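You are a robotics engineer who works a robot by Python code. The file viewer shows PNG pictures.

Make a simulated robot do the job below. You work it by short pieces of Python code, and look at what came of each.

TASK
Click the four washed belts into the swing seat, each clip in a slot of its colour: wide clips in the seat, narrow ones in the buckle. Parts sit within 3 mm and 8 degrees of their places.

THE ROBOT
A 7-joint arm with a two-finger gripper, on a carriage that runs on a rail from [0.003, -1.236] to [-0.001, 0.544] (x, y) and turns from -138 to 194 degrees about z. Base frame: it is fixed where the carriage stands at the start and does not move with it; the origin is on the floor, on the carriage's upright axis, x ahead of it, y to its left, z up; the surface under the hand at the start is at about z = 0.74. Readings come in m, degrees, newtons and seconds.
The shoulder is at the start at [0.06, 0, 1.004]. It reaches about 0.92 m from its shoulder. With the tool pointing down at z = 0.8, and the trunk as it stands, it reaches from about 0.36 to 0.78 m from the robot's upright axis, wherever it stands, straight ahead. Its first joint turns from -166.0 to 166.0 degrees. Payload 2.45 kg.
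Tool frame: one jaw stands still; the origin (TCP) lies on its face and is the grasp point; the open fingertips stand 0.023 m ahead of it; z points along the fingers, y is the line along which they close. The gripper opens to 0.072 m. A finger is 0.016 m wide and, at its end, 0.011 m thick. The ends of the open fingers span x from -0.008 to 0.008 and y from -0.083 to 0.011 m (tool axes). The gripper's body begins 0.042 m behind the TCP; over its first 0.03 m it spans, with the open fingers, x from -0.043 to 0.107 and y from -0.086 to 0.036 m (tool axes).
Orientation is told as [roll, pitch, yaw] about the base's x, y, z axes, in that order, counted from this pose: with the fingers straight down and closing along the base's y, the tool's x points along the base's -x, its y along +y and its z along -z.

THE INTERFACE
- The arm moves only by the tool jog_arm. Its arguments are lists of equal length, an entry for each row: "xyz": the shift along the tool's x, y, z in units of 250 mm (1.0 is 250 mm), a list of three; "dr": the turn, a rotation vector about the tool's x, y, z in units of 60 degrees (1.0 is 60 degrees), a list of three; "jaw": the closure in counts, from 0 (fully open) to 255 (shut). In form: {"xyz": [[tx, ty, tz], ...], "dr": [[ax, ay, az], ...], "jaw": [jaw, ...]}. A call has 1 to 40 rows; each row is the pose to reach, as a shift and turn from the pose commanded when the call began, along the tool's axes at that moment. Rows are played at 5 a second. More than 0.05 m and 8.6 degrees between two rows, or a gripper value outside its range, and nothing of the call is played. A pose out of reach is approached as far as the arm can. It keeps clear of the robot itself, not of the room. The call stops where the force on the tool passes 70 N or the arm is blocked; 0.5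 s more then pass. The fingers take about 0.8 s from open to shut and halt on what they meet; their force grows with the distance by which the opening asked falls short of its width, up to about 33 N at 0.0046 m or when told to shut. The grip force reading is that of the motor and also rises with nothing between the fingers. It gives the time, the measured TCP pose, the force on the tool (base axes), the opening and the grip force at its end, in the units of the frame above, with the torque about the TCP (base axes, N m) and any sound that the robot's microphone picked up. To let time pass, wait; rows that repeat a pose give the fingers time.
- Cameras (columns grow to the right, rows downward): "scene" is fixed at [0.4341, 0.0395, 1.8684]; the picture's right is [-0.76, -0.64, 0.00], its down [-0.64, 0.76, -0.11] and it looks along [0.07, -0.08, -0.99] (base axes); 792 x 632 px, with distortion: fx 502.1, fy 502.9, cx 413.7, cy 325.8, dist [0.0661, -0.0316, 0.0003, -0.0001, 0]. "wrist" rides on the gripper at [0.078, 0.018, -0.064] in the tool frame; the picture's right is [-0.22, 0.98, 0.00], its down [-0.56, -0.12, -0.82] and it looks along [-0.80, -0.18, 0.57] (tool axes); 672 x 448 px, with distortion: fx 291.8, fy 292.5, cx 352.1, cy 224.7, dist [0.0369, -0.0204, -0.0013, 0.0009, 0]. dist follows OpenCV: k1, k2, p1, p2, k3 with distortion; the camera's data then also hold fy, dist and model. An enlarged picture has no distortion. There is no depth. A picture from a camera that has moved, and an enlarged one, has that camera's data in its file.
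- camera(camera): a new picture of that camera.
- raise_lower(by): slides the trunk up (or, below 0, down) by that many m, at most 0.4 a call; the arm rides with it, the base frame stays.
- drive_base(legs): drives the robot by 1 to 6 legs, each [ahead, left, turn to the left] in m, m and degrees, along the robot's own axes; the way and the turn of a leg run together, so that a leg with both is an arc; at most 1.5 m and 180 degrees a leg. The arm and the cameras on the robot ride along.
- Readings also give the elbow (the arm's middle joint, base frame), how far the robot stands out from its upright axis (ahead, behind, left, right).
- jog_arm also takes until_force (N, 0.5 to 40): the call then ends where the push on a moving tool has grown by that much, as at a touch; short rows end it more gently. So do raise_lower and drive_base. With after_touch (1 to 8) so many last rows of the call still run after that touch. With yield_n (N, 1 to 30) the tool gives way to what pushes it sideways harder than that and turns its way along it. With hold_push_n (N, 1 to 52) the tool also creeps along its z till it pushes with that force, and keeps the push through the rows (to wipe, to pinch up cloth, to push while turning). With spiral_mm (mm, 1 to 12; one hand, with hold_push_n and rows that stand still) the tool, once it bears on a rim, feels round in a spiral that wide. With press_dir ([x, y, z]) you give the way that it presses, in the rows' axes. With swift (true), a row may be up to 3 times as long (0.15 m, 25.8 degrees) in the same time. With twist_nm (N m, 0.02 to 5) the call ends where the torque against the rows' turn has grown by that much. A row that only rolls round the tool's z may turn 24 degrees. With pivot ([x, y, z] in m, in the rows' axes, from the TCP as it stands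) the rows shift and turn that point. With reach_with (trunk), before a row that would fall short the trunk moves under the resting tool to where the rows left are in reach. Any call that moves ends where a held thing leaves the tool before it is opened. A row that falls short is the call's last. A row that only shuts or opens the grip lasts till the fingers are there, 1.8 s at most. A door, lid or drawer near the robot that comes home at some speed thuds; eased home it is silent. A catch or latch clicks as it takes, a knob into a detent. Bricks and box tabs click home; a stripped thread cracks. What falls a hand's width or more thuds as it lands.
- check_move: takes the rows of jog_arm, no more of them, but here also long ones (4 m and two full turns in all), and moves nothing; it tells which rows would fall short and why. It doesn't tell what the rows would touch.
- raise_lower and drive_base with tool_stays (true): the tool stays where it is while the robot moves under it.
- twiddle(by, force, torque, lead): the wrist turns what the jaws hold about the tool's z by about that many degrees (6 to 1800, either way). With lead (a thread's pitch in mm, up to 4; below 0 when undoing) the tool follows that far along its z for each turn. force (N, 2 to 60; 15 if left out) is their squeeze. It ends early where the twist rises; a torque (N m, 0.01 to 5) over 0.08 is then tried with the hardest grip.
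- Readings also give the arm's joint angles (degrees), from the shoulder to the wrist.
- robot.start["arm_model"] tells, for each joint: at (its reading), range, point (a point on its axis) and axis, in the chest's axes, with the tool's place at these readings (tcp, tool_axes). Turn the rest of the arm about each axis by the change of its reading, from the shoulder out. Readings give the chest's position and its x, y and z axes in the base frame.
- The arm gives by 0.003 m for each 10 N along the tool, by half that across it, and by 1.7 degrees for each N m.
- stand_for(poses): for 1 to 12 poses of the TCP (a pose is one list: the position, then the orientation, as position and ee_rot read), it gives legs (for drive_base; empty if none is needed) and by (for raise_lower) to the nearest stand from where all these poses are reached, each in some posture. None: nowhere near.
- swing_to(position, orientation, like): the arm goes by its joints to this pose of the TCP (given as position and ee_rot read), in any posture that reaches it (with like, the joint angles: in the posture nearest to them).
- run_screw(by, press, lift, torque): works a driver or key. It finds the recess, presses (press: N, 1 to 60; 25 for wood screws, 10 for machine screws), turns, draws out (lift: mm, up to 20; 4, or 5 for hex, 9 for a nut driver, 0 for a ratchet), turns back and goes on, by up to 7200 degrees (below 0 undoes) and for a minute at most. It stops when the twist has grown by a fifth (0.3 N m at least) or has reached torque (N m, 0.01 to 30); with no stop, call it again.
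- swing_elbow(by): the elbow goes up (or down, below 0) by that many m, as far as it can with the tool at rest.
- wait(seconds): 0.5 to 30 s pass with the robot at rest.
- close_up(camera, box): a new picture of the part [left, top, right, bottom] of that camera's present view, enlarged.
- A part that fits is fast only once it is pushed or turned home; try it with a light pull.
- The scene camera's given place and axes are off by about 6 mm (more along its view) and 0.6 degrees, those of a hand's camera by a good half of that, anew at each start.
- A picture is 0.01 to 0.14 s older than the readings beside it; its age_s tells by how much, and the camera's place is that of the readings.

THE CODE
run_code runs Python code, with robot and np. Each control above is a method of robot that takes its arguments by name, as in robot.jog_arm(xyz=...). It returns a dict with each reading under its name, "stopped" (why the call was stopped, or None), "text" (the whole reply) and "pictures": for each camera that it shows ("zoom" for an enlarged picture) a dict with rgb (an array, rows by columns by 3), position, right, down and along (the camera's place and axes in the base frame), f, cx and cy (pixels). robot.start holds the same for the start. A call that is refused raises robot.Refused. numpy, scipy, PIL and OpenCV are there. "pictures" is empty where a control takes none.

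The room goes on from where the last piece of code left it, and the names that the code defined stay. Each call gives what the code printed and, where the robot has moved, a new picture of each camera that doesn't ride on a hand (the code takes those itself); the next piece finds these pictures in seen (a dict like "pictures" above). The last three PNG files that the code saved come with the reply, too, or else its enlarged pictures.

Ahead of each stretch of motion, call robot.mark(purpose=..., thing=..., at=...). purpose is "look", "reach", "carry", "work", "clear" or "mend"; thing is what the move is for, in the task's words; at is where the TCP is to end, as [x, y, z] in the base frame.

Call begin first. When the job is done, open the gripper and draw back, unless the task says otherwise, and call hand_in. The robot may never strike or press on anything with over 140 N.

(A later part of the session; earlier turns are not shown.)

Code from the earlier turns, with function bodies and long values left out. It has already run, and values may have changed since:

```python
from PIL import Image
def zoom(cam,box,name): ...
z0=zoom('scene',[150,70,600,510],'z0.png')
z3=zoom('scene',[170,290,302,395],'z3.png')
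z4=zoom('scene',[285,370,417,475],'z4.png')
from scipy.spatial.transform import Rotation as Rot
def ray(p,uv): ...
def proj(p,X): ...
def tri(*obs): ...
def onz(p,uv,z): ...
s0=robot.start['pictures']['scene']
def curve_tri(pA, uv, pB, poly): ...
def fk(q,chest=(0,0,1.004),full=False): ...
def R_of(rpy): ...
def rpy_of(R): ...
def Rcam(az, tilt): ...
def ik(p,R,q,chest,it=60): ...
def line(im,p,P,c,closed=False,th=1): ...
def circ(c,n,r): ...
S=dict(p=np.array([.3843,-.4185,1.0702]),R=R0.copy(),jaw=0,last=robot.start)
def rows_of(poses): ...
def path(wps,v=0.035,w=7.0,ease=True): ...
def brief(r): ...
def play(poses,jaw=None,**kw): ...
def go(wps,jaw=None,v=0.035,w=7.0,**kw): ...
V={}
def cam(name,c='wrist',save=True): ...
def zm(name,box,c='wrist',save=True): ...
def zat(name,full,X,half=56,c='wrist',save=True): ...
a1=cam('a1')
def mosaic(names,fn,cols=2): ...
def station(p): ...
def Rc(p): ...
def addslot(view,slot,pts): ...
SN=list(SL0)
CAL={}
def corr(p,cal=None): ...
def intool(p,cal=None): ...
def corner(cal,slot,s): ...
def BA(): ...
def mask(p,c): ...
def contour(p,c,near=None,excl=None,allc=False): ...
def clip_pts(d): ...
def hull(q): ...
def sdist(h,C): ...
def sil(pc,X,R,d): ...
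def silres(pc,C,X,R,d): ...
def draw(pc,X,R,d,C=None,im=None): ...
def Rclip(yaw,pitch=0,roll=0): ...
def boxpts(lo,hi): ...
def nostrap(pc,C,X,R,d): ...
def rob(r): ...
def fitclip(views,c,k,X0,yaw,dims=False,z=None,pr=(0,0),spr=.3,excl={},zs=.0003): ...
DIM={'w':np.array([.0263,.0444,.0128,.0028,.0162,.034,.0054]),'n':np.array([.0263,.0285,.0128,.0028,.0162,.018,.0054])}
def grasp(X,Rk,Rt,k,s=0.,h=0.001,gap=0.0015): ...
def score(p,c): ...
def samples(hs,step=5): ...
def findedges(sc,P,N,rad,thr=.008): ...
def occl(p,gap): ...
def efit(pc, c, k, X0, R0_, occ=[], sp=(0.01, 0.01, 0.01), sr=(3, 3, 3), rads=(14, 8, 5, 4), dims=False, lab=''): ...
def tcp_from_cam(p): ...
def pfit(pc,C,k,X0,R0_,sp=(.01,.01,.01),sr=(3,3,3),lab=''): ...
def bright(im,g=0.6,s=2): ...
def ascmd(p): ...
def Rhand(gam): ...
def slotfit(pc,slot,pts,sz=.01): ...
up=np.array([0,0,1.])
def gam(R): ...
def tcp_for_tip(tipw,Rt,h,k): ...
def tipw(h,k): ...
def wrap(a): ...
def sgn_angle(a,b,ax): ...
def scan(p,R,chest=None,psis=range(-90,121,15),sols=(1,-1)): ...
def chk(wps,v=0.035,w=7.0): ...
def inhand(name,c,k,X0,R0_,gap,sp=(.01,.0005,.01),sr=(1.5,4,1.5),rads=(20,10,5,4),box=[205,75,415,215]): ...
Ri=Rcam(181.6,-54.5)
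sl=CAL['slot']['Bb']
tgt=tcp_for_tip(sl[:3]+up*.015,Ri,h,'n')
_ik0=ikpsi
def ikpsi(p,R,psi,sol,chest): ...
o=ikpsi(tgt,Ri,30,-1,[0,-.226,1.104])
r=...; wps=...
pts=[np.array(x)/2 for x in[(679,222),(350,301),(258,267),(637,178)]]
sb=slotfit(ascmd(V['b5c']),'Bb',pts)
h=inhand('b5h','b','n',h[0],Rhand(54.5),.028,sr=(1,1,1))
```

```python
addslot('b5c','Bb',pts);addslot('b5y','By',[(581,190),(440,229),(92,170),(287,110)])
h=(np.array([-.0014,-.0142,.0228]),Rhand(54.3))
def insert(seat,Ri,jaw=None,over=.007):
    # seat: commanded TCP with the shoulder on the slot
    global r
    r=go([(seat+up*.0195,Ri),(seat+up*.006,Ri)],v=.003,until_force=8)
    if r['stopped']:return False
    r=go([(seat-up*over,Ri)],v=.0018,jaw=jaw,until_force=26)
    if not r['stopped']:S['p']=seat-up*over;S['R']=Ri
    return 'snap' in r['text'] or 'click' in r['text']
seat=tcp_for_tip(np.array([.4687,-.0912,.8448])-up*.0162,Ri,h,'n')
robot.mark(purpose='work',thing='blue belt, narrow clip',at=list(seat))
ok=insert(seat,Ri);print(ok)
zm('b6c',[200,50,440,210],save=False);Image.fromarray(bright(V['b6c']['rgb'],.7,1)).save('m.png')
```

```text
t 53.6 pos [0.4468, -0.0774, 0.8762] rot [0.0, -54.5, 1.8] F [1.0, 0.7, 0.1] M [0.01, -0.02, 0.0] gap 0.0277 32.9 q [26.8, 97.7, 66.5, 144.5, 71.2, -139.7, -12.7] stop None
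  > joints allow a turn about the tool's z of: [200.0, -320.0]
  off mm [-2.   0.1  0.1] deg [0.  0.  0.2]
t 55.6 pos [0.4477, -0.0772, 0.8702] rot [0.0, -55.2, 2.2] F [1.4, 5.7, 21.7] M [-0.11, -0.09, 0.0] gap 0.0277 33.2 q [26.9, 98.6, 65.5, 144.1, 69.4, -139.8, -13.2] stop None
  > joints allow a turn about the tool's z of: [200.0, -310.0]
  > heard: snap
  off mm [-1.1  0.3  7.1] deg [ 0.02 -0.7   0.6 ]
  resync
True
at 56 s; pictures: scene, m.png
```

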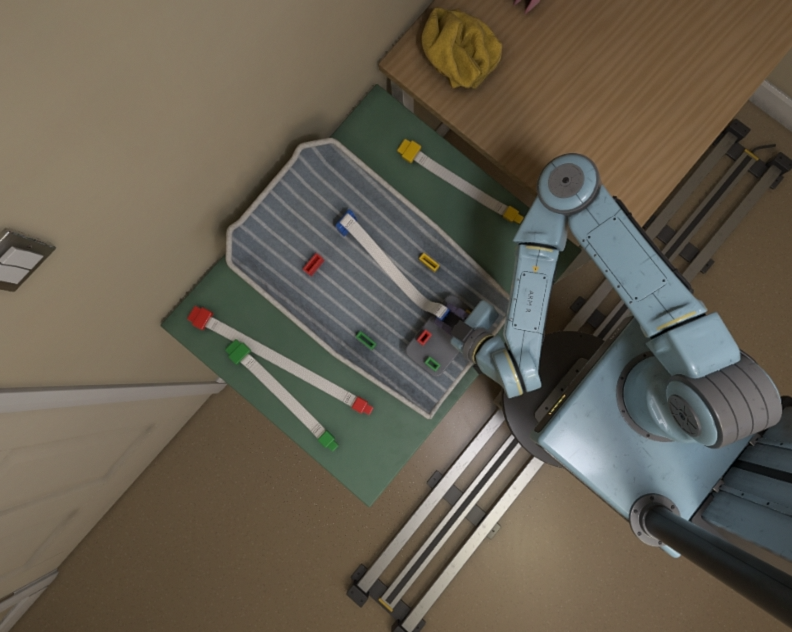

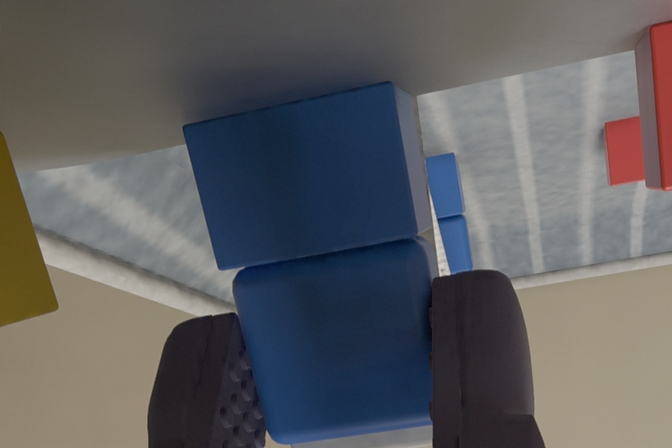

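```python
def pull(seat,Ri,d=.0022):
    return play([(seat-up*.002,Ri),(seat+up*(d-.0007),Ri),(seat+up*d,Ri)])
r=pull(seat,Ri)
BA();S0=corr(s0);Z0=corr(z0)
zm('b7s',[330,200,480,330],'scene');zm('b7t',[370,60,540,200],'scene')
fy=fitclip(['z2','w2','a1yw'],'y','w',[.771,-.346,.7465],7,z=.7465)
# wooden edge: top edge, seen from the scene camera and from b1, b2, a1
for nm,uvs in(('b1',[(112,0),(190,190),(235,305)]),('b2',[(2,80),(45,200),(88,320)])):
    for uv in uvs: print(nm,[onz(corr(V[nm]),uv,z).round(3).tolist() for z in(.80,.81,.82)])
for uv in [(473,10),(487,150),(504,330)]:print('a1',[onz(corr(a1),uv,z).round(3).tolist() for z in(.80,.81,.82)])
for uv in [(379,65),(500,163),(615,254)]:print('s',[onz(S0,uv,z).round(3).tolist() for z in(.80,.81,.82)])
```

```text
t 56.3 pos [0.4479, -0.0772, 0.8704] rot [0.0, -54.7, 1.9] F [1.8, 1.3, -8.0] M [0.04, -0.21, 0.1] gap 0.0277 32.6 q [26.8, 98.1, 65.7, 144.2, 70.0, -139.6, -12.8] stop None
  > joints allow a turn about the tool's z of: [200.0, -320.0]
  off mm [-0.9  0.3 -1.9] deg [ 0.01 -0.2   0.3 ]
rms 0.7396104759320524 scene [0.0002 0.0041 0.0075 0.0058 0.0065 0.0019] mount [-0.0015 -0.0011 -0.0046 -0.0019 -0.002  -0.0028] dim [0.0441 0.0283 0.0161]
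Sb [ 0.745  -0.1079  0.8497  0.0284] [0.0007 0.0007 0.0009 0.0038]
Sr [0.742  0.0021 0.8497 0.0282] [0.0009 0.0008 0.0009 0.0041]
Sy [ 0.5667 -0.1677  0.7936  0.0264] [0.0006 0.0005 0.001  0.0044]
Sg [0.5605 0.052  0.7936 0.0261] [0.0008 0.0009 0.001  0.0057]
Bb [ 0.4687 -0.0899  0.8443  0.0291] [0.0008 0.0006 0.0006 0.006 ]
Br [ 0.4671 -0.0305  0.8443  0.029 ] [0.0008 0.0007 0.0006 0.0059]
By [ 0.4225 -0.1231  0.8442  0.0326] [0.0008 0.0007 0.0006 0.0059]
Bg [0.4191 0.0002 0.8442 0.0303] [0.0009 0.0009 0.0006 0.006 ]
max st [0.0014 0.0009 0.0002 0.0016 0.001  0.0014]
y w X [ 0.7703 -0.3475  0.7467] ypr [ 7.  -0.2 -0.1] d  off [[0.7, -0.3, 0.5], [0.0, -0.6, 0.2], [-0.2, 0.4, 1.0]]
b1 [[0.439, -0.428, 0.8], [0.441, -0.42, 0.81], [0.443, -0.413, 0.82]]
b1 [[0.548, -0.43, 0.8], [0.545, -0.422, 0.81], [0.541, -0.414, 0.82]]
b1 [[0.663, -0.433, 0.8], [0.653, -0.425, 0.81], [0.643, -0.417, 0.82]]
b2 [[0.477, -0.407, 0.8], [0.478, -0.393, 0.81], [0.479, -0.378, 0.82]]
b2 [[0.517, -0.405, 0.8], [0.514, -0.391, 0.81], [0.511, -0.377, 0.82]]
b2 [[0.571, -0.405, 0.8], [0.561, -0.391, 0.81], [0.552, -0.377, 0.82]]
a1 [[0.743, -0.433, 0.8], [0.738, -0.43, 0.81], [0.734, -0.427, 0.82]]
a1 [[0.621, -0.436, 0.8], [0.621, -0.433, 0.81], [0.621, -0.43, 0.82]]
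a1 [[0.436, -0.438, 0.8], [0.442, -0.435, 0.81], [0.448, -0.432, 0.82]]
s [[0.938, -0.434, 0.8], [0.934, -0.43, 0.81], [0.929, -0.425, 0.82]]
s [[0.589, -0.436, 0.8], [0.588, -0.432, 0.81], [0.586, -0.427, 0.82]]
s [[0.27, -0.438, 0.8], [0.272, -0.433, 0.81], [0.273, -0.429, 0.82]]
at 56 s; pictures: scene, b7s.png, b7t.png
```

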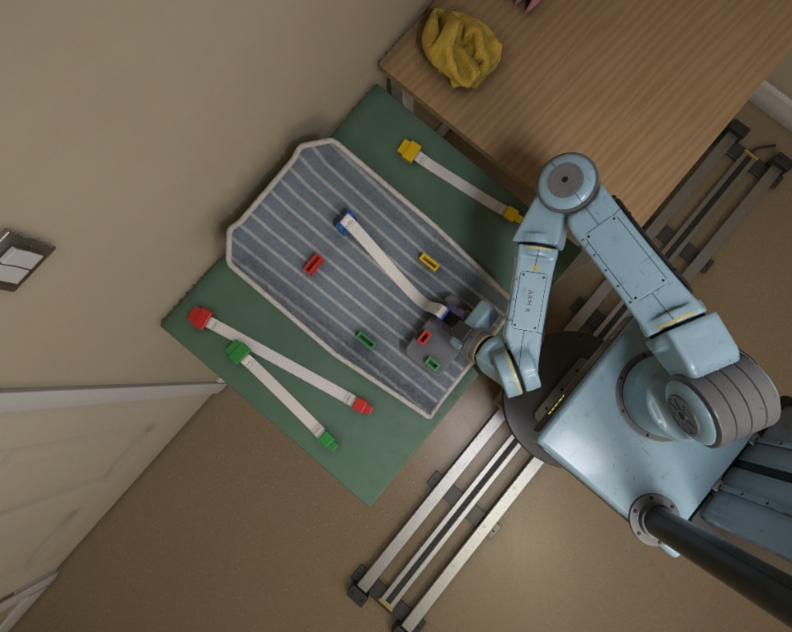

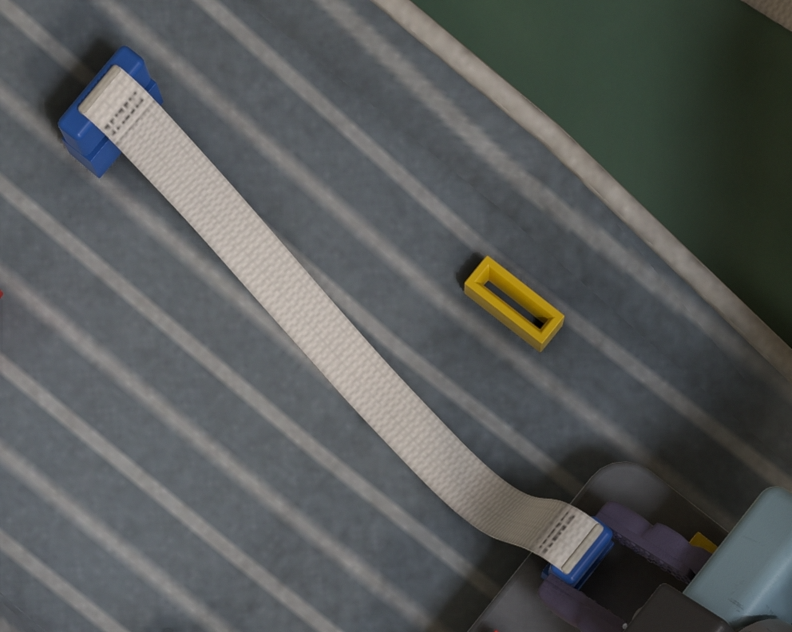

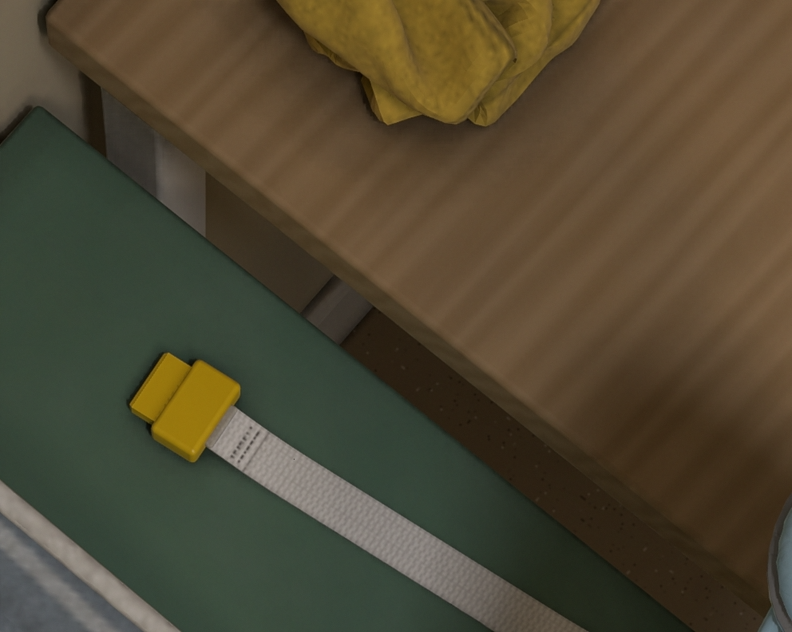

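```python
fr=fitclip(['z3'],'r','w',onz(corr(z3),(195,172),.7465),11,z=.7465);fg=fitclip(['z3'],'g','w',onz(corr(z3),(415,380),.7465),-5,z=.7465)
frn=fitclip(['z4'],'r','n',onz(corr(z4),(447,211),.7465),191,z=.7465);fgn=fitclip(['z4'],'g','n',onz(corr(z4),(247,414),.7465),175,z=.7465)
def kp(X,az,t,k):
    R=Rcam(az,t);return np.array(X)-.023*R[:,2]+DIM[k][1]/2*R[:,1],R
SLc={n:CAL['slot'][n][:3]+up*.014 for n in SN}
K=[('Yw',kp(fy[0],7,50,'w'),-.226),('Ywi',kp(SLc['Sy'],91.5,-40,'w'),-.226),('Yn',kp([.51,-.37,.7465],230,38,'n'),-.226),('Yni',kp(SLc['By'],271.6,-52,'n'),-.226),
('Rw',kp(fr[0],11,50,'w'),.14),('Rwi',kp(SLc['Sr']+[.007,0,0],1.6,-7,'w'),.14),('Rwi',kp(SLc['Sr']+[.007,0,0],1.6,-7,'w'),.08),('Rn',kp(frn[0],185,38,'n'),.14),('Rni',kp(SLc['Br'],181.6,-52,'n'),.14),
('Gw',kp(fg[0],-5,50,'w'),.14),('Gwi',kp(SLc['Sg'],-88.4,-40,'w'),.14),('Gn',kp([.5,.25,.7465],130,38,'n'),.14),('Gni',kp(SLc['Bg'],91.6,-52,'n'),.14)]
for n,(p,R),y in K:
    print(n,p,y)
    for sol in(1,-1):
        s=''
        for psi in(-60,-30,0,30,60):
            o=ikpsi(p,R,psi,sol,[0,y,1.104]);s+=f' {psi}:'+('-' if o is None else str(o[0][3:].round().astype(int).tolist()))
        print('   ',sol,s)
```

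```text
r w X [0.8763 0.2511 0.7465] ypr [11.5 -0.  -0. ] d  off [[-0.0, -0.0, 0.1]]
g w X [0.7617 0.256  0.7465] ypr [-3.7 -0.  -0. ] d  off [[-0.0, -0.0, -0.5]]
r n X [0.4829 0.1701 0.7465] ypr [192.  -0.  -0.] d  off [[-0.0, -0.0, -0.2]]
g n X [0.491  0.2735 0.7465] ypr [176.5  -0.   -0. ] d  off [[-0.0, -0.0, -0.4]]
Yw [ 0.7555 -0.3717  0.7615] -0.226
    1  -60:[76, 129, 63, 54] -30:[76, 126, 48, 36] 0:[76, 131, 32, 14] 30:[76, 157, 19, -31] 60:[76, -159, 22, -101]
    -1  -60:[76, -17, -63, -92] -30:[76, -29, -48, -118] 0:[76, -32, -32, -150] 30:[76, -13, -19, 159] 60:[76, 32, -22, 90]
Ywi [ 0.5885 -0.1524  0.8252] -0.226
    1  -60:[89, 19, 53, 75] -30:[89, -24, 48, 109] 0:[89, -67, 62, 132] 30:[89, -100, 87, 135] 60:[89, -134, 119, 123]
    -1  -60:[89, -134, -53, -78] -30:[89, -179, -48, -46] 0:[89, 147, -62, -14] 30:[89, 131, -87, 6] 60:[89, 126, -119, 23]
Yn [ 0.5082 -0.35    0.7646] -0.226
    1  -60:[94, 26, 57, -97] -30:[94, -12, 47, -62] 0:[94, -57, 57, -33] 30:[94, -91, 81, -25] 60:[94, -124, 112, -33]
    -1  -60:[94, -123, -57, 114] -30:[94, -168, -47, 143] 0:[94, 154, -57, 178] 30:[94, 135, -81, -158] 60:[94, 129, -112, -140]
Yni [ 0.4087 -0.1416  0.8724] -0.226
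    1  -60:[131, 43, 141, 119] -30:[131, 62, 96, 142] 0:[131, 67, 60, 157] 30:[131, 59, 26, 179] 60:[131, -47, 16, -73]
    -1  -60:[131, -27, -141, 48] -30:[131, -60, -96, 20] 0:[131, -81, -60, 9] 30:[131, -107, -26, 12] 60:[131, 140, -16, 115]
Rw [0.8632 0.2259 0.7613] 0.14
    1  -60:[44, 120, 31, 96] -30:[44, 113, 19, 82] 0:[44, 120, 6, 53] 30:[44, -119, 9, -97] 60:[44, -125, 21, -126]
    -1  -60:[44, -44, -31, -68] -30:[44, -58, -19, -89] 0:[44, -57, -6, -124] 30:[44, 65, -9, 88] 60:[44, 66, -21, 65]
Rwi [ 0.7524 -0.02    0.8865] 0.14
    1  -60:[18, 24, 107, 123] -30:[18, -4, 102, 129] 0:[18, -33, 101, 135] 30:[18, -64, 103, 139] 60:[18, -96, 108, 140]
    -1  -60:[18, -87, -108, 12] -30:[18, -119, -103, 13] 0:[18, -150, -101, 17] 30:[18, -179, -103, 23] 60:[18, 153, -108, 29]
Rwi [ 0.7524 -0.02    0.8865] 0.08
    1  -60:[33, 27, 102, 123] -30:[33, 2, 93, 134] 0:[33, -28, 90, 144] 30:[33, -60, 94, 152] 60:[33, -93, 103, 154]
    -1  -60:[33, -89, -102, 7] -30:[33, -123, -93, 10] 0:[33, -154, -90, 18] 30:[33, 176, -94, 28] 60:[33, 151, -103, 38]
Rn [0.4958 0.1855 0.7646] 0.14
    1  -60:[87, 27, 98, -71] -30:[87, 10, 77, -46] 0:[87, -19, 70, -19] 30:[87, -53, 77, 3] 60:[87, -85, 97, 13]
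    -1  -60:[87, -94, -98, 169] -30:[87, -126, -77, 178] 0:[87, -160, -70, -161] 30:[87, 171, -77, -133] 60:[87, 154, -97, -108]
Rni [ 0.4486 -0.0167  0.8725] 0.14
    1  -60:[142, 106, 123, 178] -30:[142, 116, 100, 165] 0:[142, 128, 79, 147] 30:[142, 146, 65, 120] 60:[142, 168, 61, 84]
    -1  -60:[142, 12, -123, 83] -30:[142, -3, -100, 46] 0:[142, -7, -79, 12] 30:[142, 1, -65, -25] 60:[142, 20, -61, -63]
Gw [0.7422 0.2355 0.7613] 0.14
    1  -60:[83, 151, 33, 77] -30:[83, 176, 28, 28] 0:[83, -164, 35, -20] 30:[83, -161, 48, -57] 60:[83, -168, 61, -87]
    -1  -60:[83, -13, -33, -86] -30:[83, 11, -28, -137] 0:[83, 34, -35, 178] 30:[83, 44, -48, 148] 60:[83, 45, -61, 126]
Gwi [0.5387 0.0366 0.8252] 0.14
    1  -60:[96, 49, 120, 145] -30:[96, 46, 87, 165] 0:[96, 31, 61, -173] 30:[96, -4, 47, -138] 60:[96, -49, 54, -106]
    -1  -60:[96, -50, -120, 47] -30:[96, -83, -87, 35] 0:[96, -117, -61, 40] 30:[96, -159, -47, 66] 60:[96, 159, -54, 103]
Gn [0.52   0.2483 0.7646] 0.14
    1  -60:[91, 49, 113, -40] -30:[91, 43, 82, -21] 0:[91, 23, 59, 3] 30:[91, -14, 50, 36] 60:[91, -57, 60, 63]
    -1  -60:[91, -57, -113, -146] -30:[91, -90, -82, -154] 0:[91, -125, -59, -146] 30:[91, -168, -50, -118] 60:[91, 156, -60, -85]
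Gni [0.4328 0.0187 0.8724] 0.14
    1  -60:[129, 53, 10, 49] -30:[129, -87, 27, 174] 0:[129, -107, 61, 168] 30:[129, -127, 97, 153] 60:[129, -160, 141, 122]
    -1  -60:[129, -122, -10, -126] -30:[129, 106, -27, 8] 0:[129, 105, -61, 21] 30:[129, 112, -97, 32] 60:[129, 129, -141, 51]
at 56 s; pictures: none, as the robot has not moved
```

```python
def Rz(R,a): return R@Rot.from_rotvec([0,0,a],degrees=True).as_matrix()
Rt=Rcam(6,50);g=grasp(fy[0],fy[1],Rt,'w',s=.002,h=.001,gap=.002)
pre=g-.035*Rt[:,2]+up*.008+.001*Rt[:,1]
wps=[(seat+.002*Ri[:,1]+[-.004,0,.02],Ri),(seat+[.005,-.015,.075],Rcam(181.6,-48)),([.56,-.22,.975],Rz(Rcam(183,-48),88)),([.675,-.365,.87],Rcam(10,49)),(pre,Rt)]
if chk(wps):
    robot.mark(purpose='clear',thing='blue belt, narrow clip',at=list(wps[1][0]))
    r=play([(seat,Ri)]*2,jaw=115)
    ps=path(wps);k=4
    r=play(ps[:k])
    robot.mark(purpose='reach',thing='yellow belt, wide clip',at=list(g))
    r=play(ps[k:],jaw=57);print(r['elbow'])
    c1=cam('c1');zat('c1c',ascmd(c1),fy[0]+[.006,0,0],105,save=False)
    e=efit(ascmd(V['c1c']),'y','w',fy[0],fy[1],occl(V['c1c'],.056),sr=(.5,.5,3),rads=(20,10,5,4))
    Image.fromarray(bright(e[2],.7,2)).save('m.png')
```

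```text
32 rows would fall short: row 3 (row 3: joint 4 at its end (1 is at the shoulder); short by 0.023 m and 2.0 degrees; another posture of the arm reaches the last pose; with reach_with the robot looks for a place from which the rows are in reach)
at 56 s; pictures: scene
```

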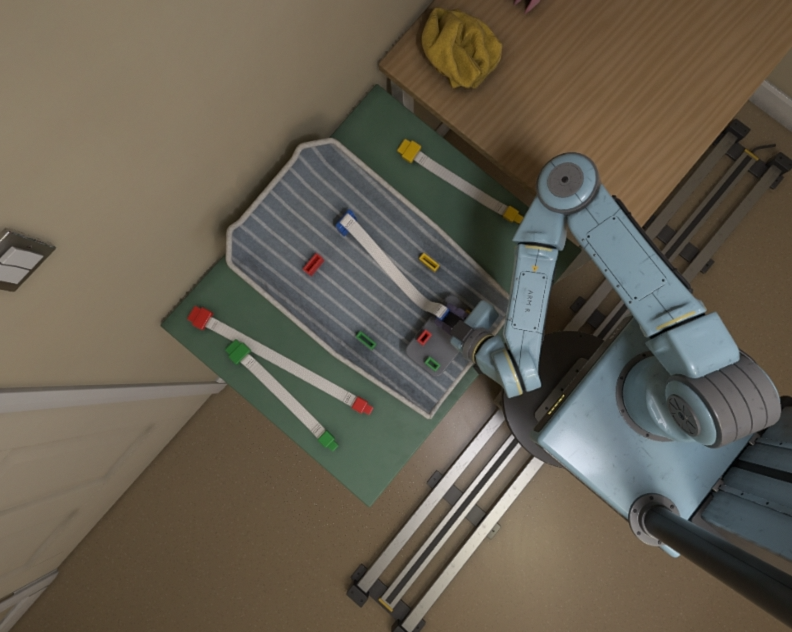

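```python
def attip(tip,R): return (np.array(tip)-.023*R[:,2],R)
tip0=seat+.023*Ri[:,2]
wps=[attip(tip0+[0,.002,.018],Rcam(181.6,-49)),attip(tip0+[.003,0,.065],Rcam(181.6,-38)),([.56,-.20,.975],Rz(Rcam(183,-38),88)),([.675,-.365,.87],Rcam(10,49)),(pre,Rt)]
if chk(wps):
    robot.mark(purpose='clear',thing='blue belt, narrow clip',at=list(wps[1][0]))
    r=play([(seat,Ri)]*2,jaw=115)
    ps=path(wps);k=4
    r=play(ps[:k])
    robot.mark(purpose='reach',thing='yellow belt, wide clip',at=list(g))
    r=play(ps[k:],jaw=57);print(r['elbow'])
    c1=cam('c1');zat('c1c',ascmd(c1),fy[0]+[.006,0,0],105,save=False)
    e=efit(ascmd(V['c1c']),'y','w',fy[0],fy[1],occl(V['c1c'],.056),sr=(.5,.5,3),rads=(20,10,5,4))
    Image.fromarray(bright(e[2],.7,2)).save('m.png')
```

```text
32 rows every row is in reach
t 57.0 pos [0.4476, -0.0757, 0.8698] rot [0.0, -54.9, 1.9] F [1.1, 2.4, 0.9] M [0.04, 0.0, 0.04] gap 0.0398 0.1 q [26.7, 98.1, 65.6, 144.1, 69.9, -139.6, -12.8] stop None
  > joints allow a turn about the tool's z of: [200.0, -320.0]
  off mm [-1.2  1.8 -0.3] deg [ 0.01 -0.4   0.3 ]
t 58.4 pos [0.4586, -0.0807, 0.9449] rot [4.2, -37.6, -5.0] F [0.0, -0.4, -0.4] M [0.02, 0.02, 0.03] gap 0.0398 0.1 q [30.7, 89.3, 86.2, 141.8, 94.3, -123.3, -24.6] stop None
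  > joints allow a turn about the tool's z of: [190.0, -150.0]
  off mm [-1.6 -1.4  0.5] deg [ 0.17  0.17 -0.03]
t 64.4 pos [0.7282, -0.3768, 0.7935] rot [-0.1, 49.7, -173.8] F [-0.2, 0.1, -0.5] M [0.01, 0.01, 0.02] gap 0.0558 0.1 q [56.5, 104.0, 76.5, 86.1, 50.3, -40.8, 60.0] stop None
  > joints allow a turn about the tool's z of: [130.0, -360.0]
  off mm [-2.5  0.2  0.5] deg [0.03 0.31 0.28]
[0.3092, -0.5324, 0.9947]
 X [ 0.7732 -0.3456  0.7443] drot [-0.1  0.2 -0.1] sd [0.16 0.13 0.38 0.45 0.42 0.25] med 0.48 160
at 64 s; pictures: scene, c1.png, m.png
```

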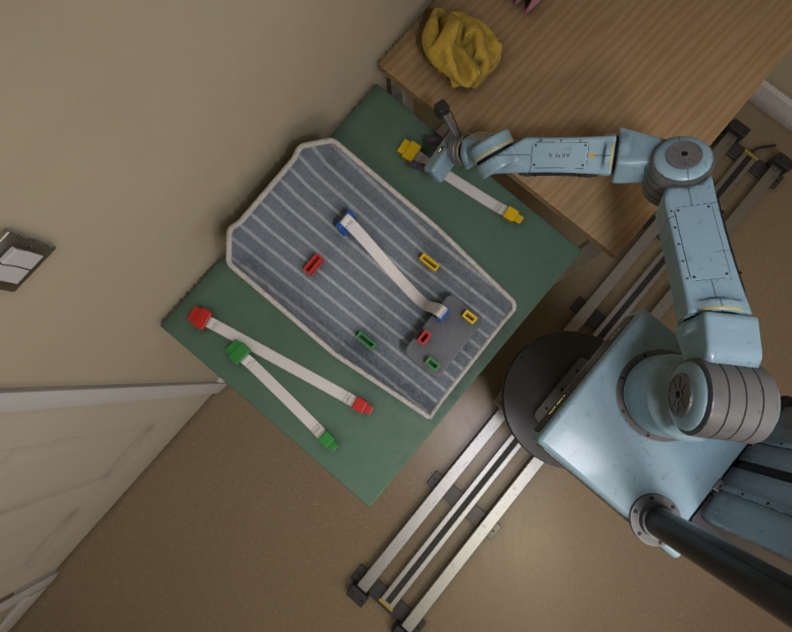

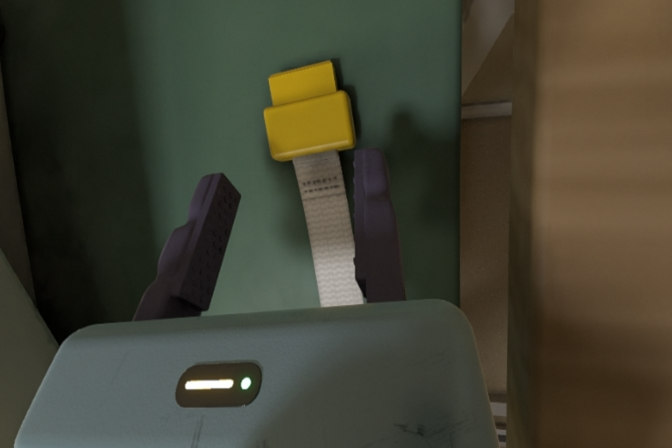

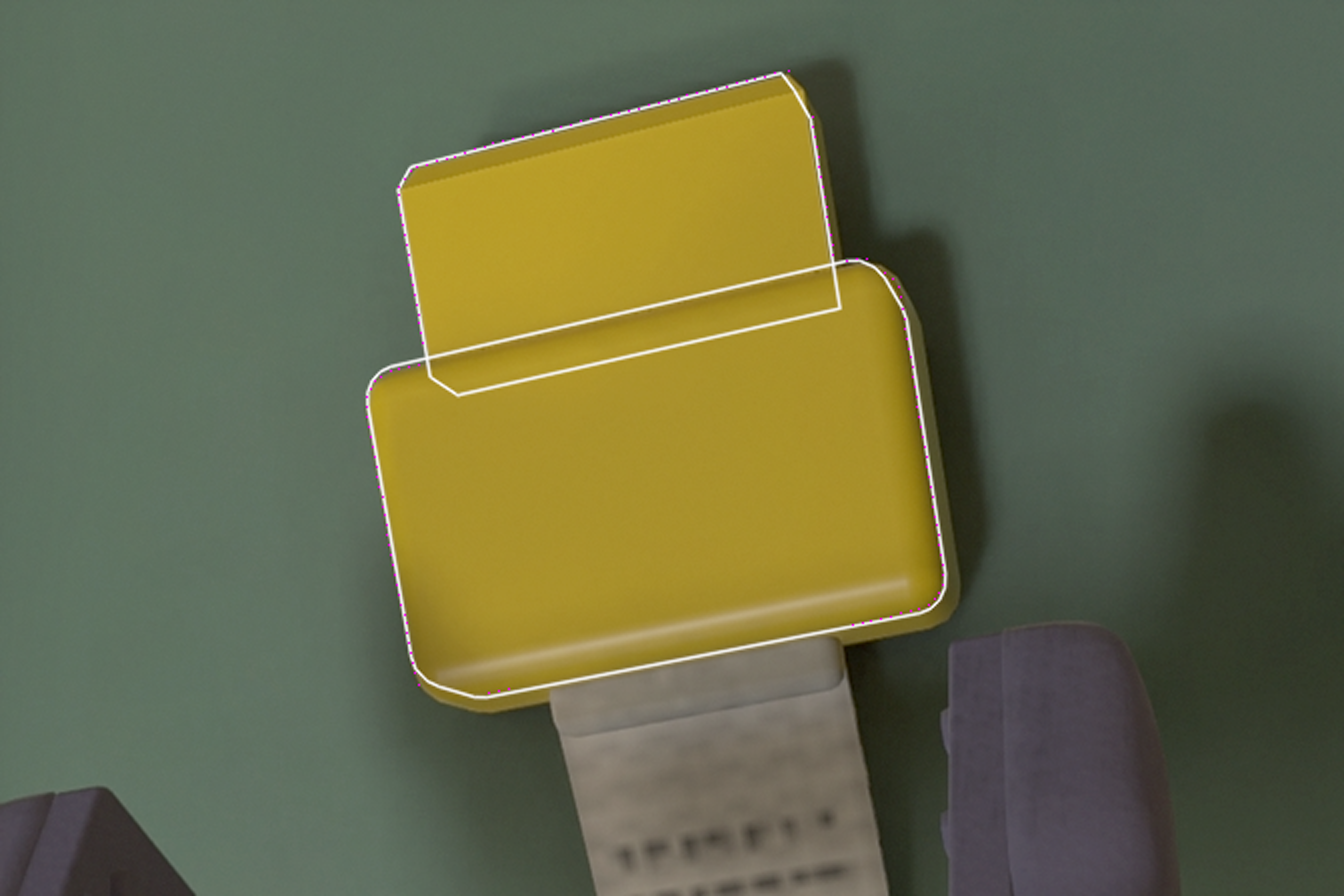

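```python
C=np.array([(369,420),(390,540),(410,655),(440,699),(490,713),(530,705),(870,638),(925,627),(959,575),(940,445),(923,330),(395,364),(855,260),(401,205),(425,345),(823,135),(840,250),(430,162),(600,120),(775,75)])/2
e=pfit(ascmd(V['c1c']),C,'w',e[0],e[1],sr=(.3,.3,3))
Rt=Rcam(6.8,50);g=grasp(e[0],e[1],Rt,'w',s=.002,h=.0006,gap=.0015)
r=go([(g,Rt)],v=.01,until_force=4);print(r['elbow'])
if not r['stopped']:
    r=play([(S['p'],S['R'])],jaw=135)
    zm('c2c',[195,80,405,220],save=False);Image.fromarray(bright(V['c2c']['rgb'],.7,2)).save('m.png');print(Rt.T@(e[0]-g))
```

```text
X [ 0.7715 -0.3476  0.7485] drot [0.  0.2 0.1] sd [0.11 0.12 0.33 0.29 0.27 0.19] res [-0.4 -0.4 -0.3 -0.4  1.2  1.1  0.8  0.6 -0.3  0.2  0.6  3.2  1.5 -0.3
 -0.2 -0.8 -1.3 -0.2 -0.8 -0.7]
t 66.4 pos [0.7581, -0.3722, 0.7643] rot [0.1, 49.8, -173.2] F [0.3, 0.0, 0.0] M [-0.03, 0.05, -0.02] gap 0.0558 0.1 q [51.0, 105.3, 75.0, 76.1, 50.8, -34.2, 55.9] stop None
  > joints allow a turn about the tool's z of: [130.0, -360.0]
  off mm [-0.7  0.7  0.4] deg [-0.09  0.19 -0.08]
[0.3334, -0.5039, 0.9872]
t 67.2 pos [0.7577, -0.3715, 0.7644] rot [0.1, 49.8, -173.2] F [0.0, -0.4, 0.2] M [0.04, 0.02, 0.0] gap 0.0435 32.7 q [50.9, 105.3, 75.0, 76.0, 50.9, -34.2, 55.9] stop None
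  > mean force: [0.08, 0.4, 0.08]
  > joints allow a turn about the tool's z of: [130.0, -360.0]
  off mm [-1.1  1.4  0.5] deg [-0.09  0.19 -0.08]
[-0.0017 -0.0237  0.0218]
at 67 s; pictures: scene, m.png
```

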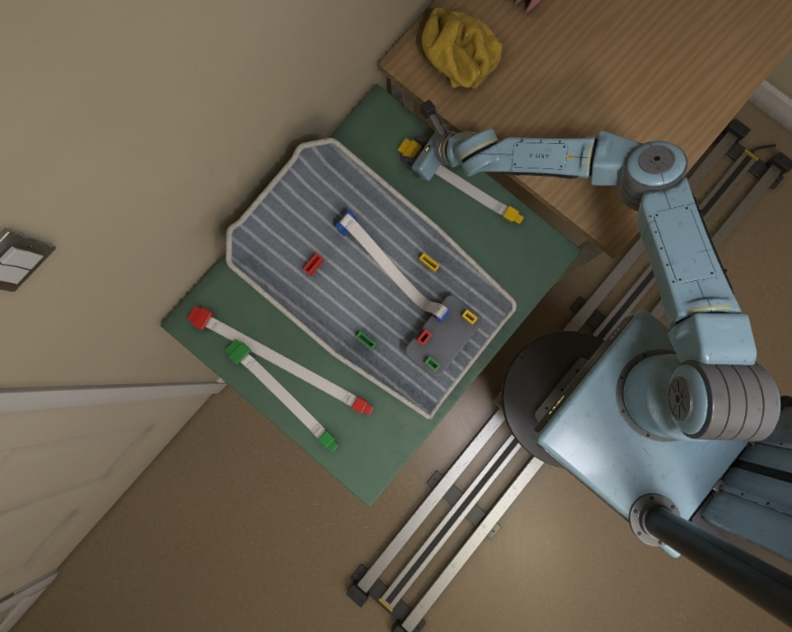

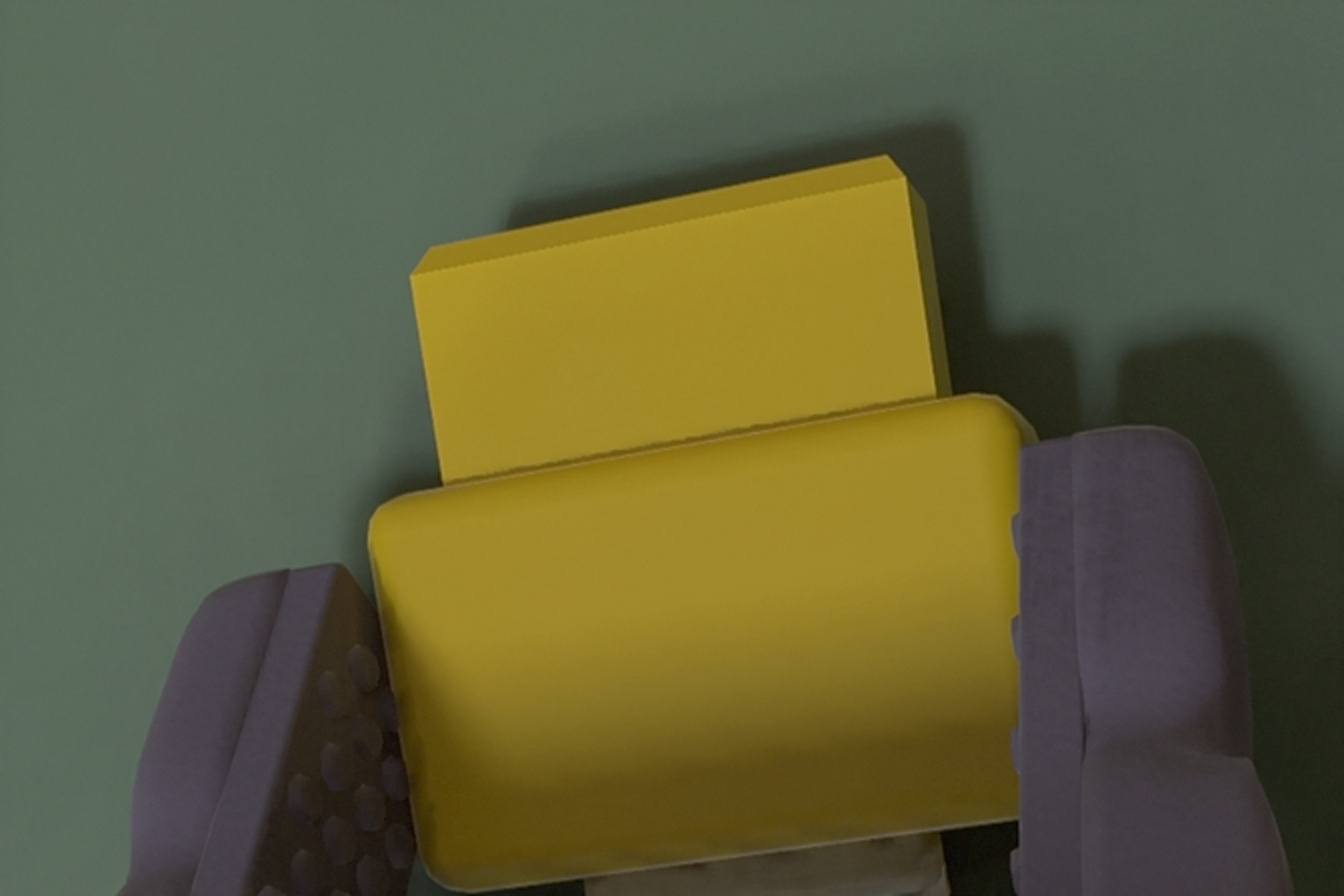

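```python
C=np.array([(370,545),(395,700),(420,845),(470,891),(540,886),(980,823),(405,494),(970,393),(1020,412),(413,290),(441,475),(927,220),(950,385),(450,242),(650,202),(870,158)])/2
h=pfit(intool(V['c2c']),C,'w',np.array([-.0017,-.0222,.0218]),Rhand(40),sp=(.01,.0005,.01),sr=(1,1,1));print(gam(h[1]))
def atclip(X,R,h): return (np.array(X)-R@h[0],R)
h=(h[0],Rhand(40))
Ri=Rcam(91.6,-40);sl=CAL['slot']['Sy']
tgt=tcp_for_tip(sl[:3]+up*.010,Ri,h,'w');print(tgt)
robot.mark(purpose='carry',thing='yellow belt, wide clip',at=list(tgt-up*.026))
wps=[atclip([.755,-.348,.775],Rcam(7,49),h),atclip([.70,-.345,.835],Rcam(16,42),h),atclip([.62,-.29,.885],Rcam(50,12),h),atclip([.585,-.228,.882],Rcam(78,-18),h),atclip([.569,-.175,.862],Rcam(90,-36),h),(tgt,Ri)]
if chk(wps,v=.03,w=6.5):
    r=go(wps,v=.03,w=6.5);print(r['elbow'])
    c3=cam('c3');zm('c3c',[190,10,460,190],save=False);Image.fromarray(bright(V['c3c']['rgb'],.7,2)).save('m.png')
```

```text
X [-0.0038 -0.0209  0.0207] drot [-0.1 -0.1  0.2] sd [0.2  0.12 0.24 0.73 0.5  0.2 ] res [-0.7 -0.3 -0.7  0.   2.4  1.5  2.4  1.4  1.3 -0.7  0.4 -0.9 -1.1  0.6
 -0.2 -1.1]
40.05361613602072
[ 0.5872 -0.151   0.8464]
23 rows every row is in reach
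t 72.3 pos [0.586, -0.1507, 0.8463] rot [0.1, -40.3, -88.4] F [-0.4, 0.4, -0.4] M [0.0, -0.04, 0.0] gap 0.0435 32.3 q [6.9, 72.8, 44.2, 91.1, 129.1, -101.5, 14.4] stop None
  > joints allow a turn about the tool's z of: [200.0, -220.0]
  off mm [-1.2  0.3 -0.1] deg [-0.3  -0.08  0.06]
[0.456, -0.2459, 1.1984]
at 72 s; pictures: scene, c3.png, m.png
```

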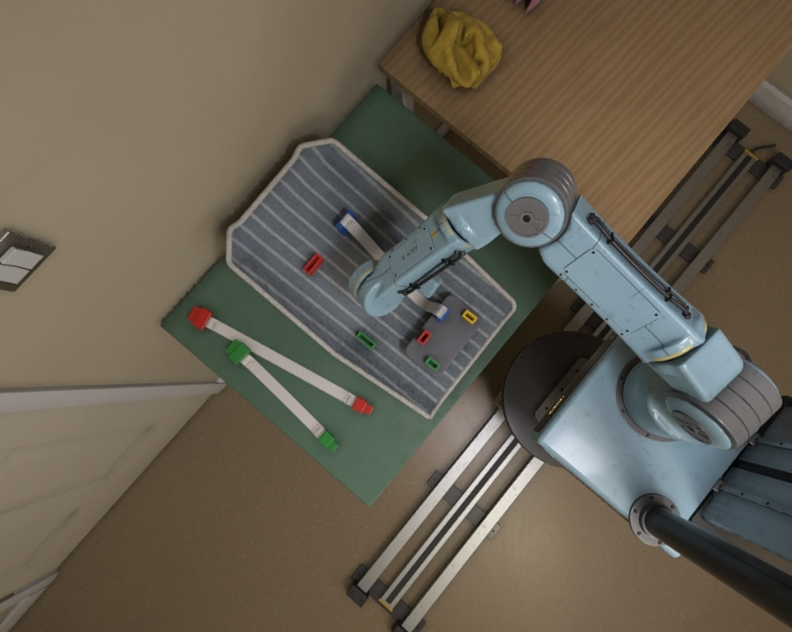

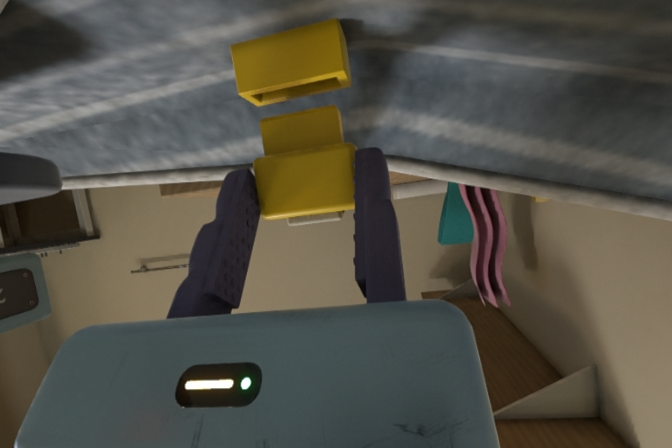

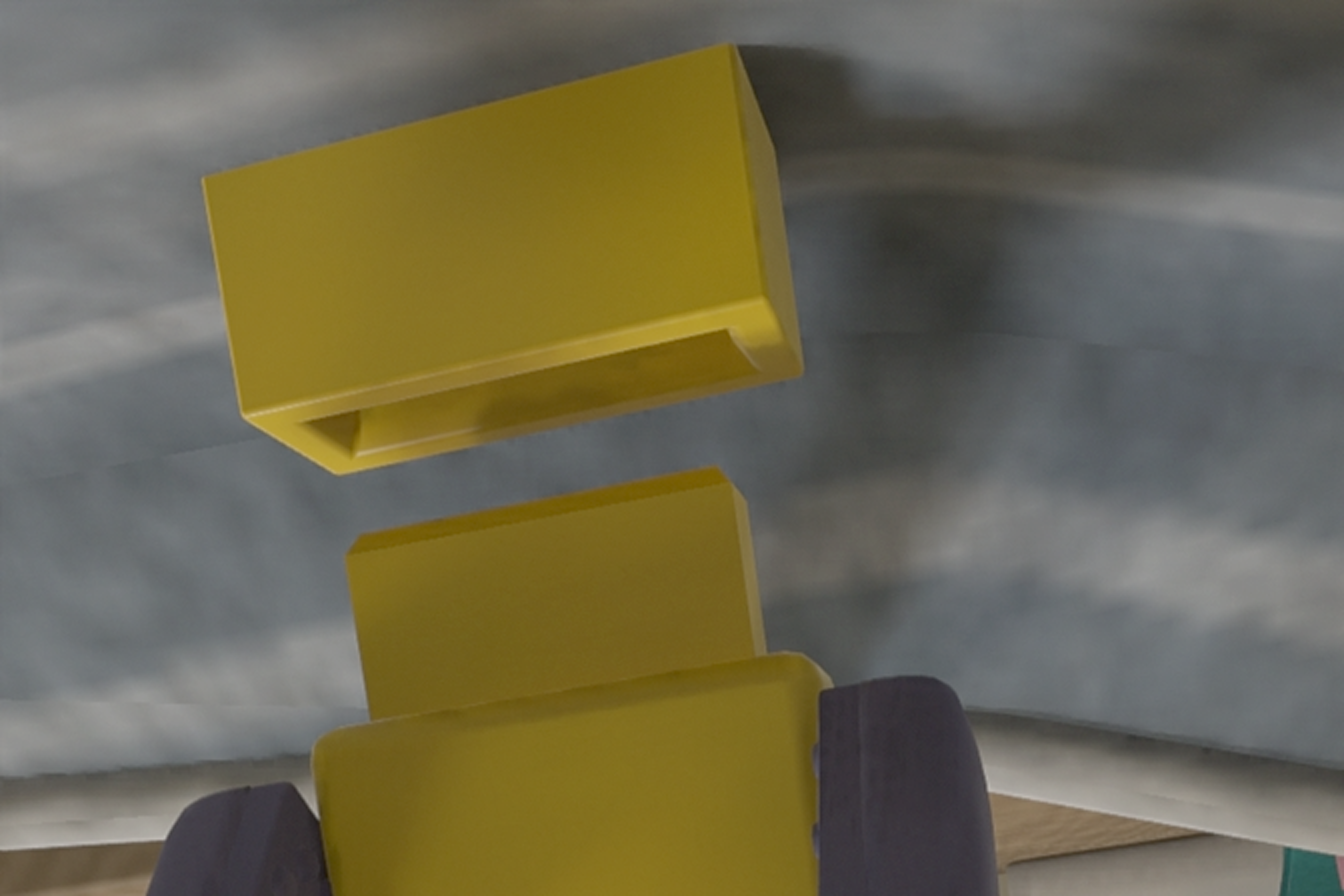

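```python
pts=[np.array(x)/2 for x in[(764,295),(805,374),(339,476),(242,415)]]
sb=slotfit(ascmd(V['c3c']),'Sy',pts);addslot('c3c','Sy',pts)
C=np.array([(348,570),(369,710),(749,520),(765,645),(375,532),(540,499),(705,467),(340,729),(785,651),(820,668),(312,775),(325,870)])/2
print('clip outline px',(silres(intool(V['c3c']),C,h[0],h[1],DIM['w'])-.5).round(1))
d=tipw(h,'w')-sb[:3];print('tip - slot',d*1e3)
if np.linalg.norm(d[:2])<.004:
    seat=tcp_for_tip(sb[:3]-up*.0162,Ri,h,'w')
    robot.mark(purpose='work',thing='yellow belt, wide clip',at=list(seat))
    ok=insert(seat,Ri);print(ok)
    if ok and not r['stopped']: r=pull(seat,Ri)
    zm('c4c',[200,50,440,210],save=False);Image.fromarray(bright(V['c4c']['rgb'],.7,1)).save('m.png')
```

```text
Sy [ 0.5672 -0.1684  0.7943  0.0338] res [ 1.   0.9 -0.7 -0.3 -0.3 -1.1 -0.1  0.4]
clip outline px [-1.1 -0.4 -0.2 -0.9  0.  -0.3 -1.1  1.   0.4  0.2  0.3  1.5]
tip - slot [-0.4107  0.649   9.3214]
t 74.4 pos [0.5876, -0.1497, 0.8268] rot [0.0, -40.0, -88.3] F [-2.5, 1.2, 0.5] M [0.02, 0.07, -0.06] gap 0.0435 32.8 q [6.4, 74.8, 43.4, 89.8, 127.6, -100.3, 14.1] stop None
  > joints allow a turn about the tool's z of: [200.0, -220.0]
  off mm [ 0.   1.9 -0. ] deg [-0.  -0.   0.1]
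t 76.4 pos [0.5853, -0.1486, 0.8225] rot [-0.5, -40.7, -88.1] F [-3.8, 3.5, 19.8] M [-0.28, 0.36, -0.13] gap 0.0435 31.9 q [5.7, 75.6, 42.7, 88.8, 127.8, -100.5, 13.9] stop None
  > joints allow a turn about the tool's z of: [200.0, -220.0]
  > heard: snap
  off mm [-2.3  3.   8.7] deg [-0.71  0.36 -0.02]
  resync
True
t 77.1 pos [0.5852, -0.1488, 0.8227] rot [-0.3, -40.5, -88.4] F [1.2, 7.1, -7.5] M [-0.13, 0.08, -0.08] gap 0.0435 32.7 q [6.4, 75.8, 43.6, 89.4, 127.3, -101.1, 14.7] stop None
  > joints allow a turn about the tool's z of: [200.0, -220.0]
  off mm [-2.4  2.8 -0.3] deg [-0.51  0.21 -0.19]
at 77 s; pictures: scene, m.png
```

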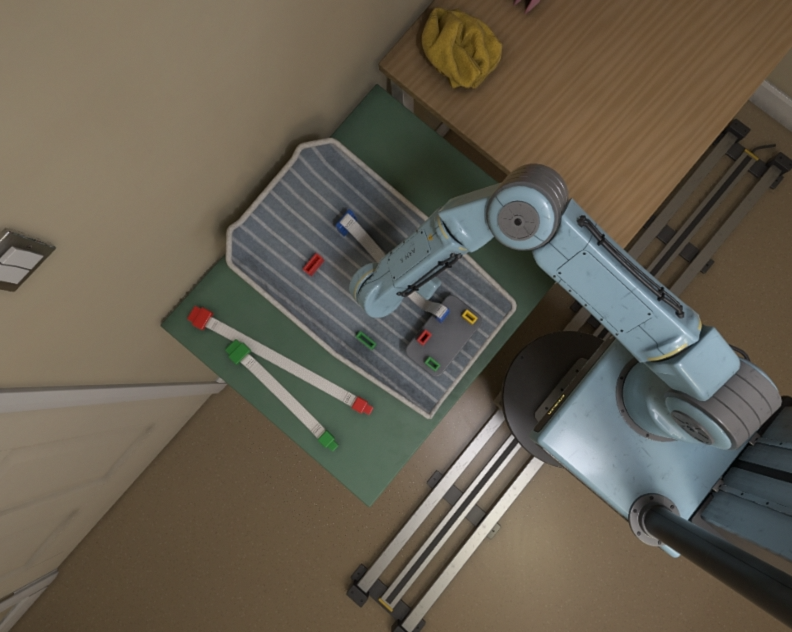

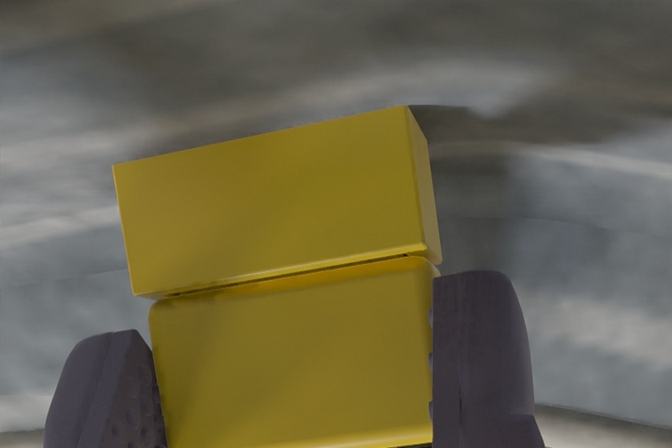

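```python
p1=seat+[0,.002,.001];tip0=p1+.023*Ri[:,2]
wps=[attip(tip0+[.002,.004,.018],Rcam(91.6,-39)),attip(tip0+[.002,0,.07],Rcam(98,-30)),([.56,-.24,.935],Rcam(150,-5)),([.53,-.315,.905],Rcam(205,20))]
if chk(wps):
    robot.mark(purpose='clear',thing='yellow belt, wide clip',at=list(wps[1][0]))
    r=play([(p1,Ri)]*2,jaw=65)
    ps=path(wps);k=4
    r=play(ps[:k])
    robot.mark(purpose='reach',thing='yellow belt, narrow clip',at=[.51,-.35,.765])
    r=play(ps[k:],jaw=110);print(r['elbow'])
    d1=cam('d1');zm('d1s',[400,170,550,290],'scene')
```

```text
21 rows every row is in reach
t 77.6 pos [0.5866, -0.1501, 0.8222] rot [0.2, -40.1, -88.7] F [2.3, -1.0, -0.1] M [-0.02, 0.02, 0.03] gap 0.0536 0.1 q [6.5, 75.7, 43.7, 89.5, 126.9, -100.7, 14.9] stop None
  > joints allow a turn about the tool's z of: [200.0, -220.0]
  off mm [-1.  -0.5  0.4] deg [-0.1  -0.16 -0.17]
t 79.0 pos [0.5865, -0.1582, 0.9019] rot [-0.9, -27.6, -75.8] F [0.4, 0.0, 0.0] M [0.04, 0.03, -0.01] gap 0.0536 0.0 q [18.7, 68.0, 56.5, 100.1, 123.2, -94.7, -0.9] stop None
  > joints allow a turn about the tool's z of: [220.0, -210.0]
  off mm [-0.5  0.9 -0.9] deg [-0.08 -0.33  0.27]
t 82.9 pos [0.5288, -0.314, 0.9031] rot [0.0, 19.8, 25.1] F [-0.6, 0.8, 0.6] M [0.0, 0.03, 0.04] gap 0.0406 0.0 q [49.4, 84.3, 79.1, 100.6, 142.2, -118.6, -115.0] stop None
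  > joints allow a turn about the tool's z of: [340.0, -90.0]
  off mm [-1.2  1.  -1.9] deg [ 0.08 -0.18  0.1 ]
[0.3514, -0.5061, 1.1383]
at 83 s; pictures: scene, d1.png, d1s.png
```

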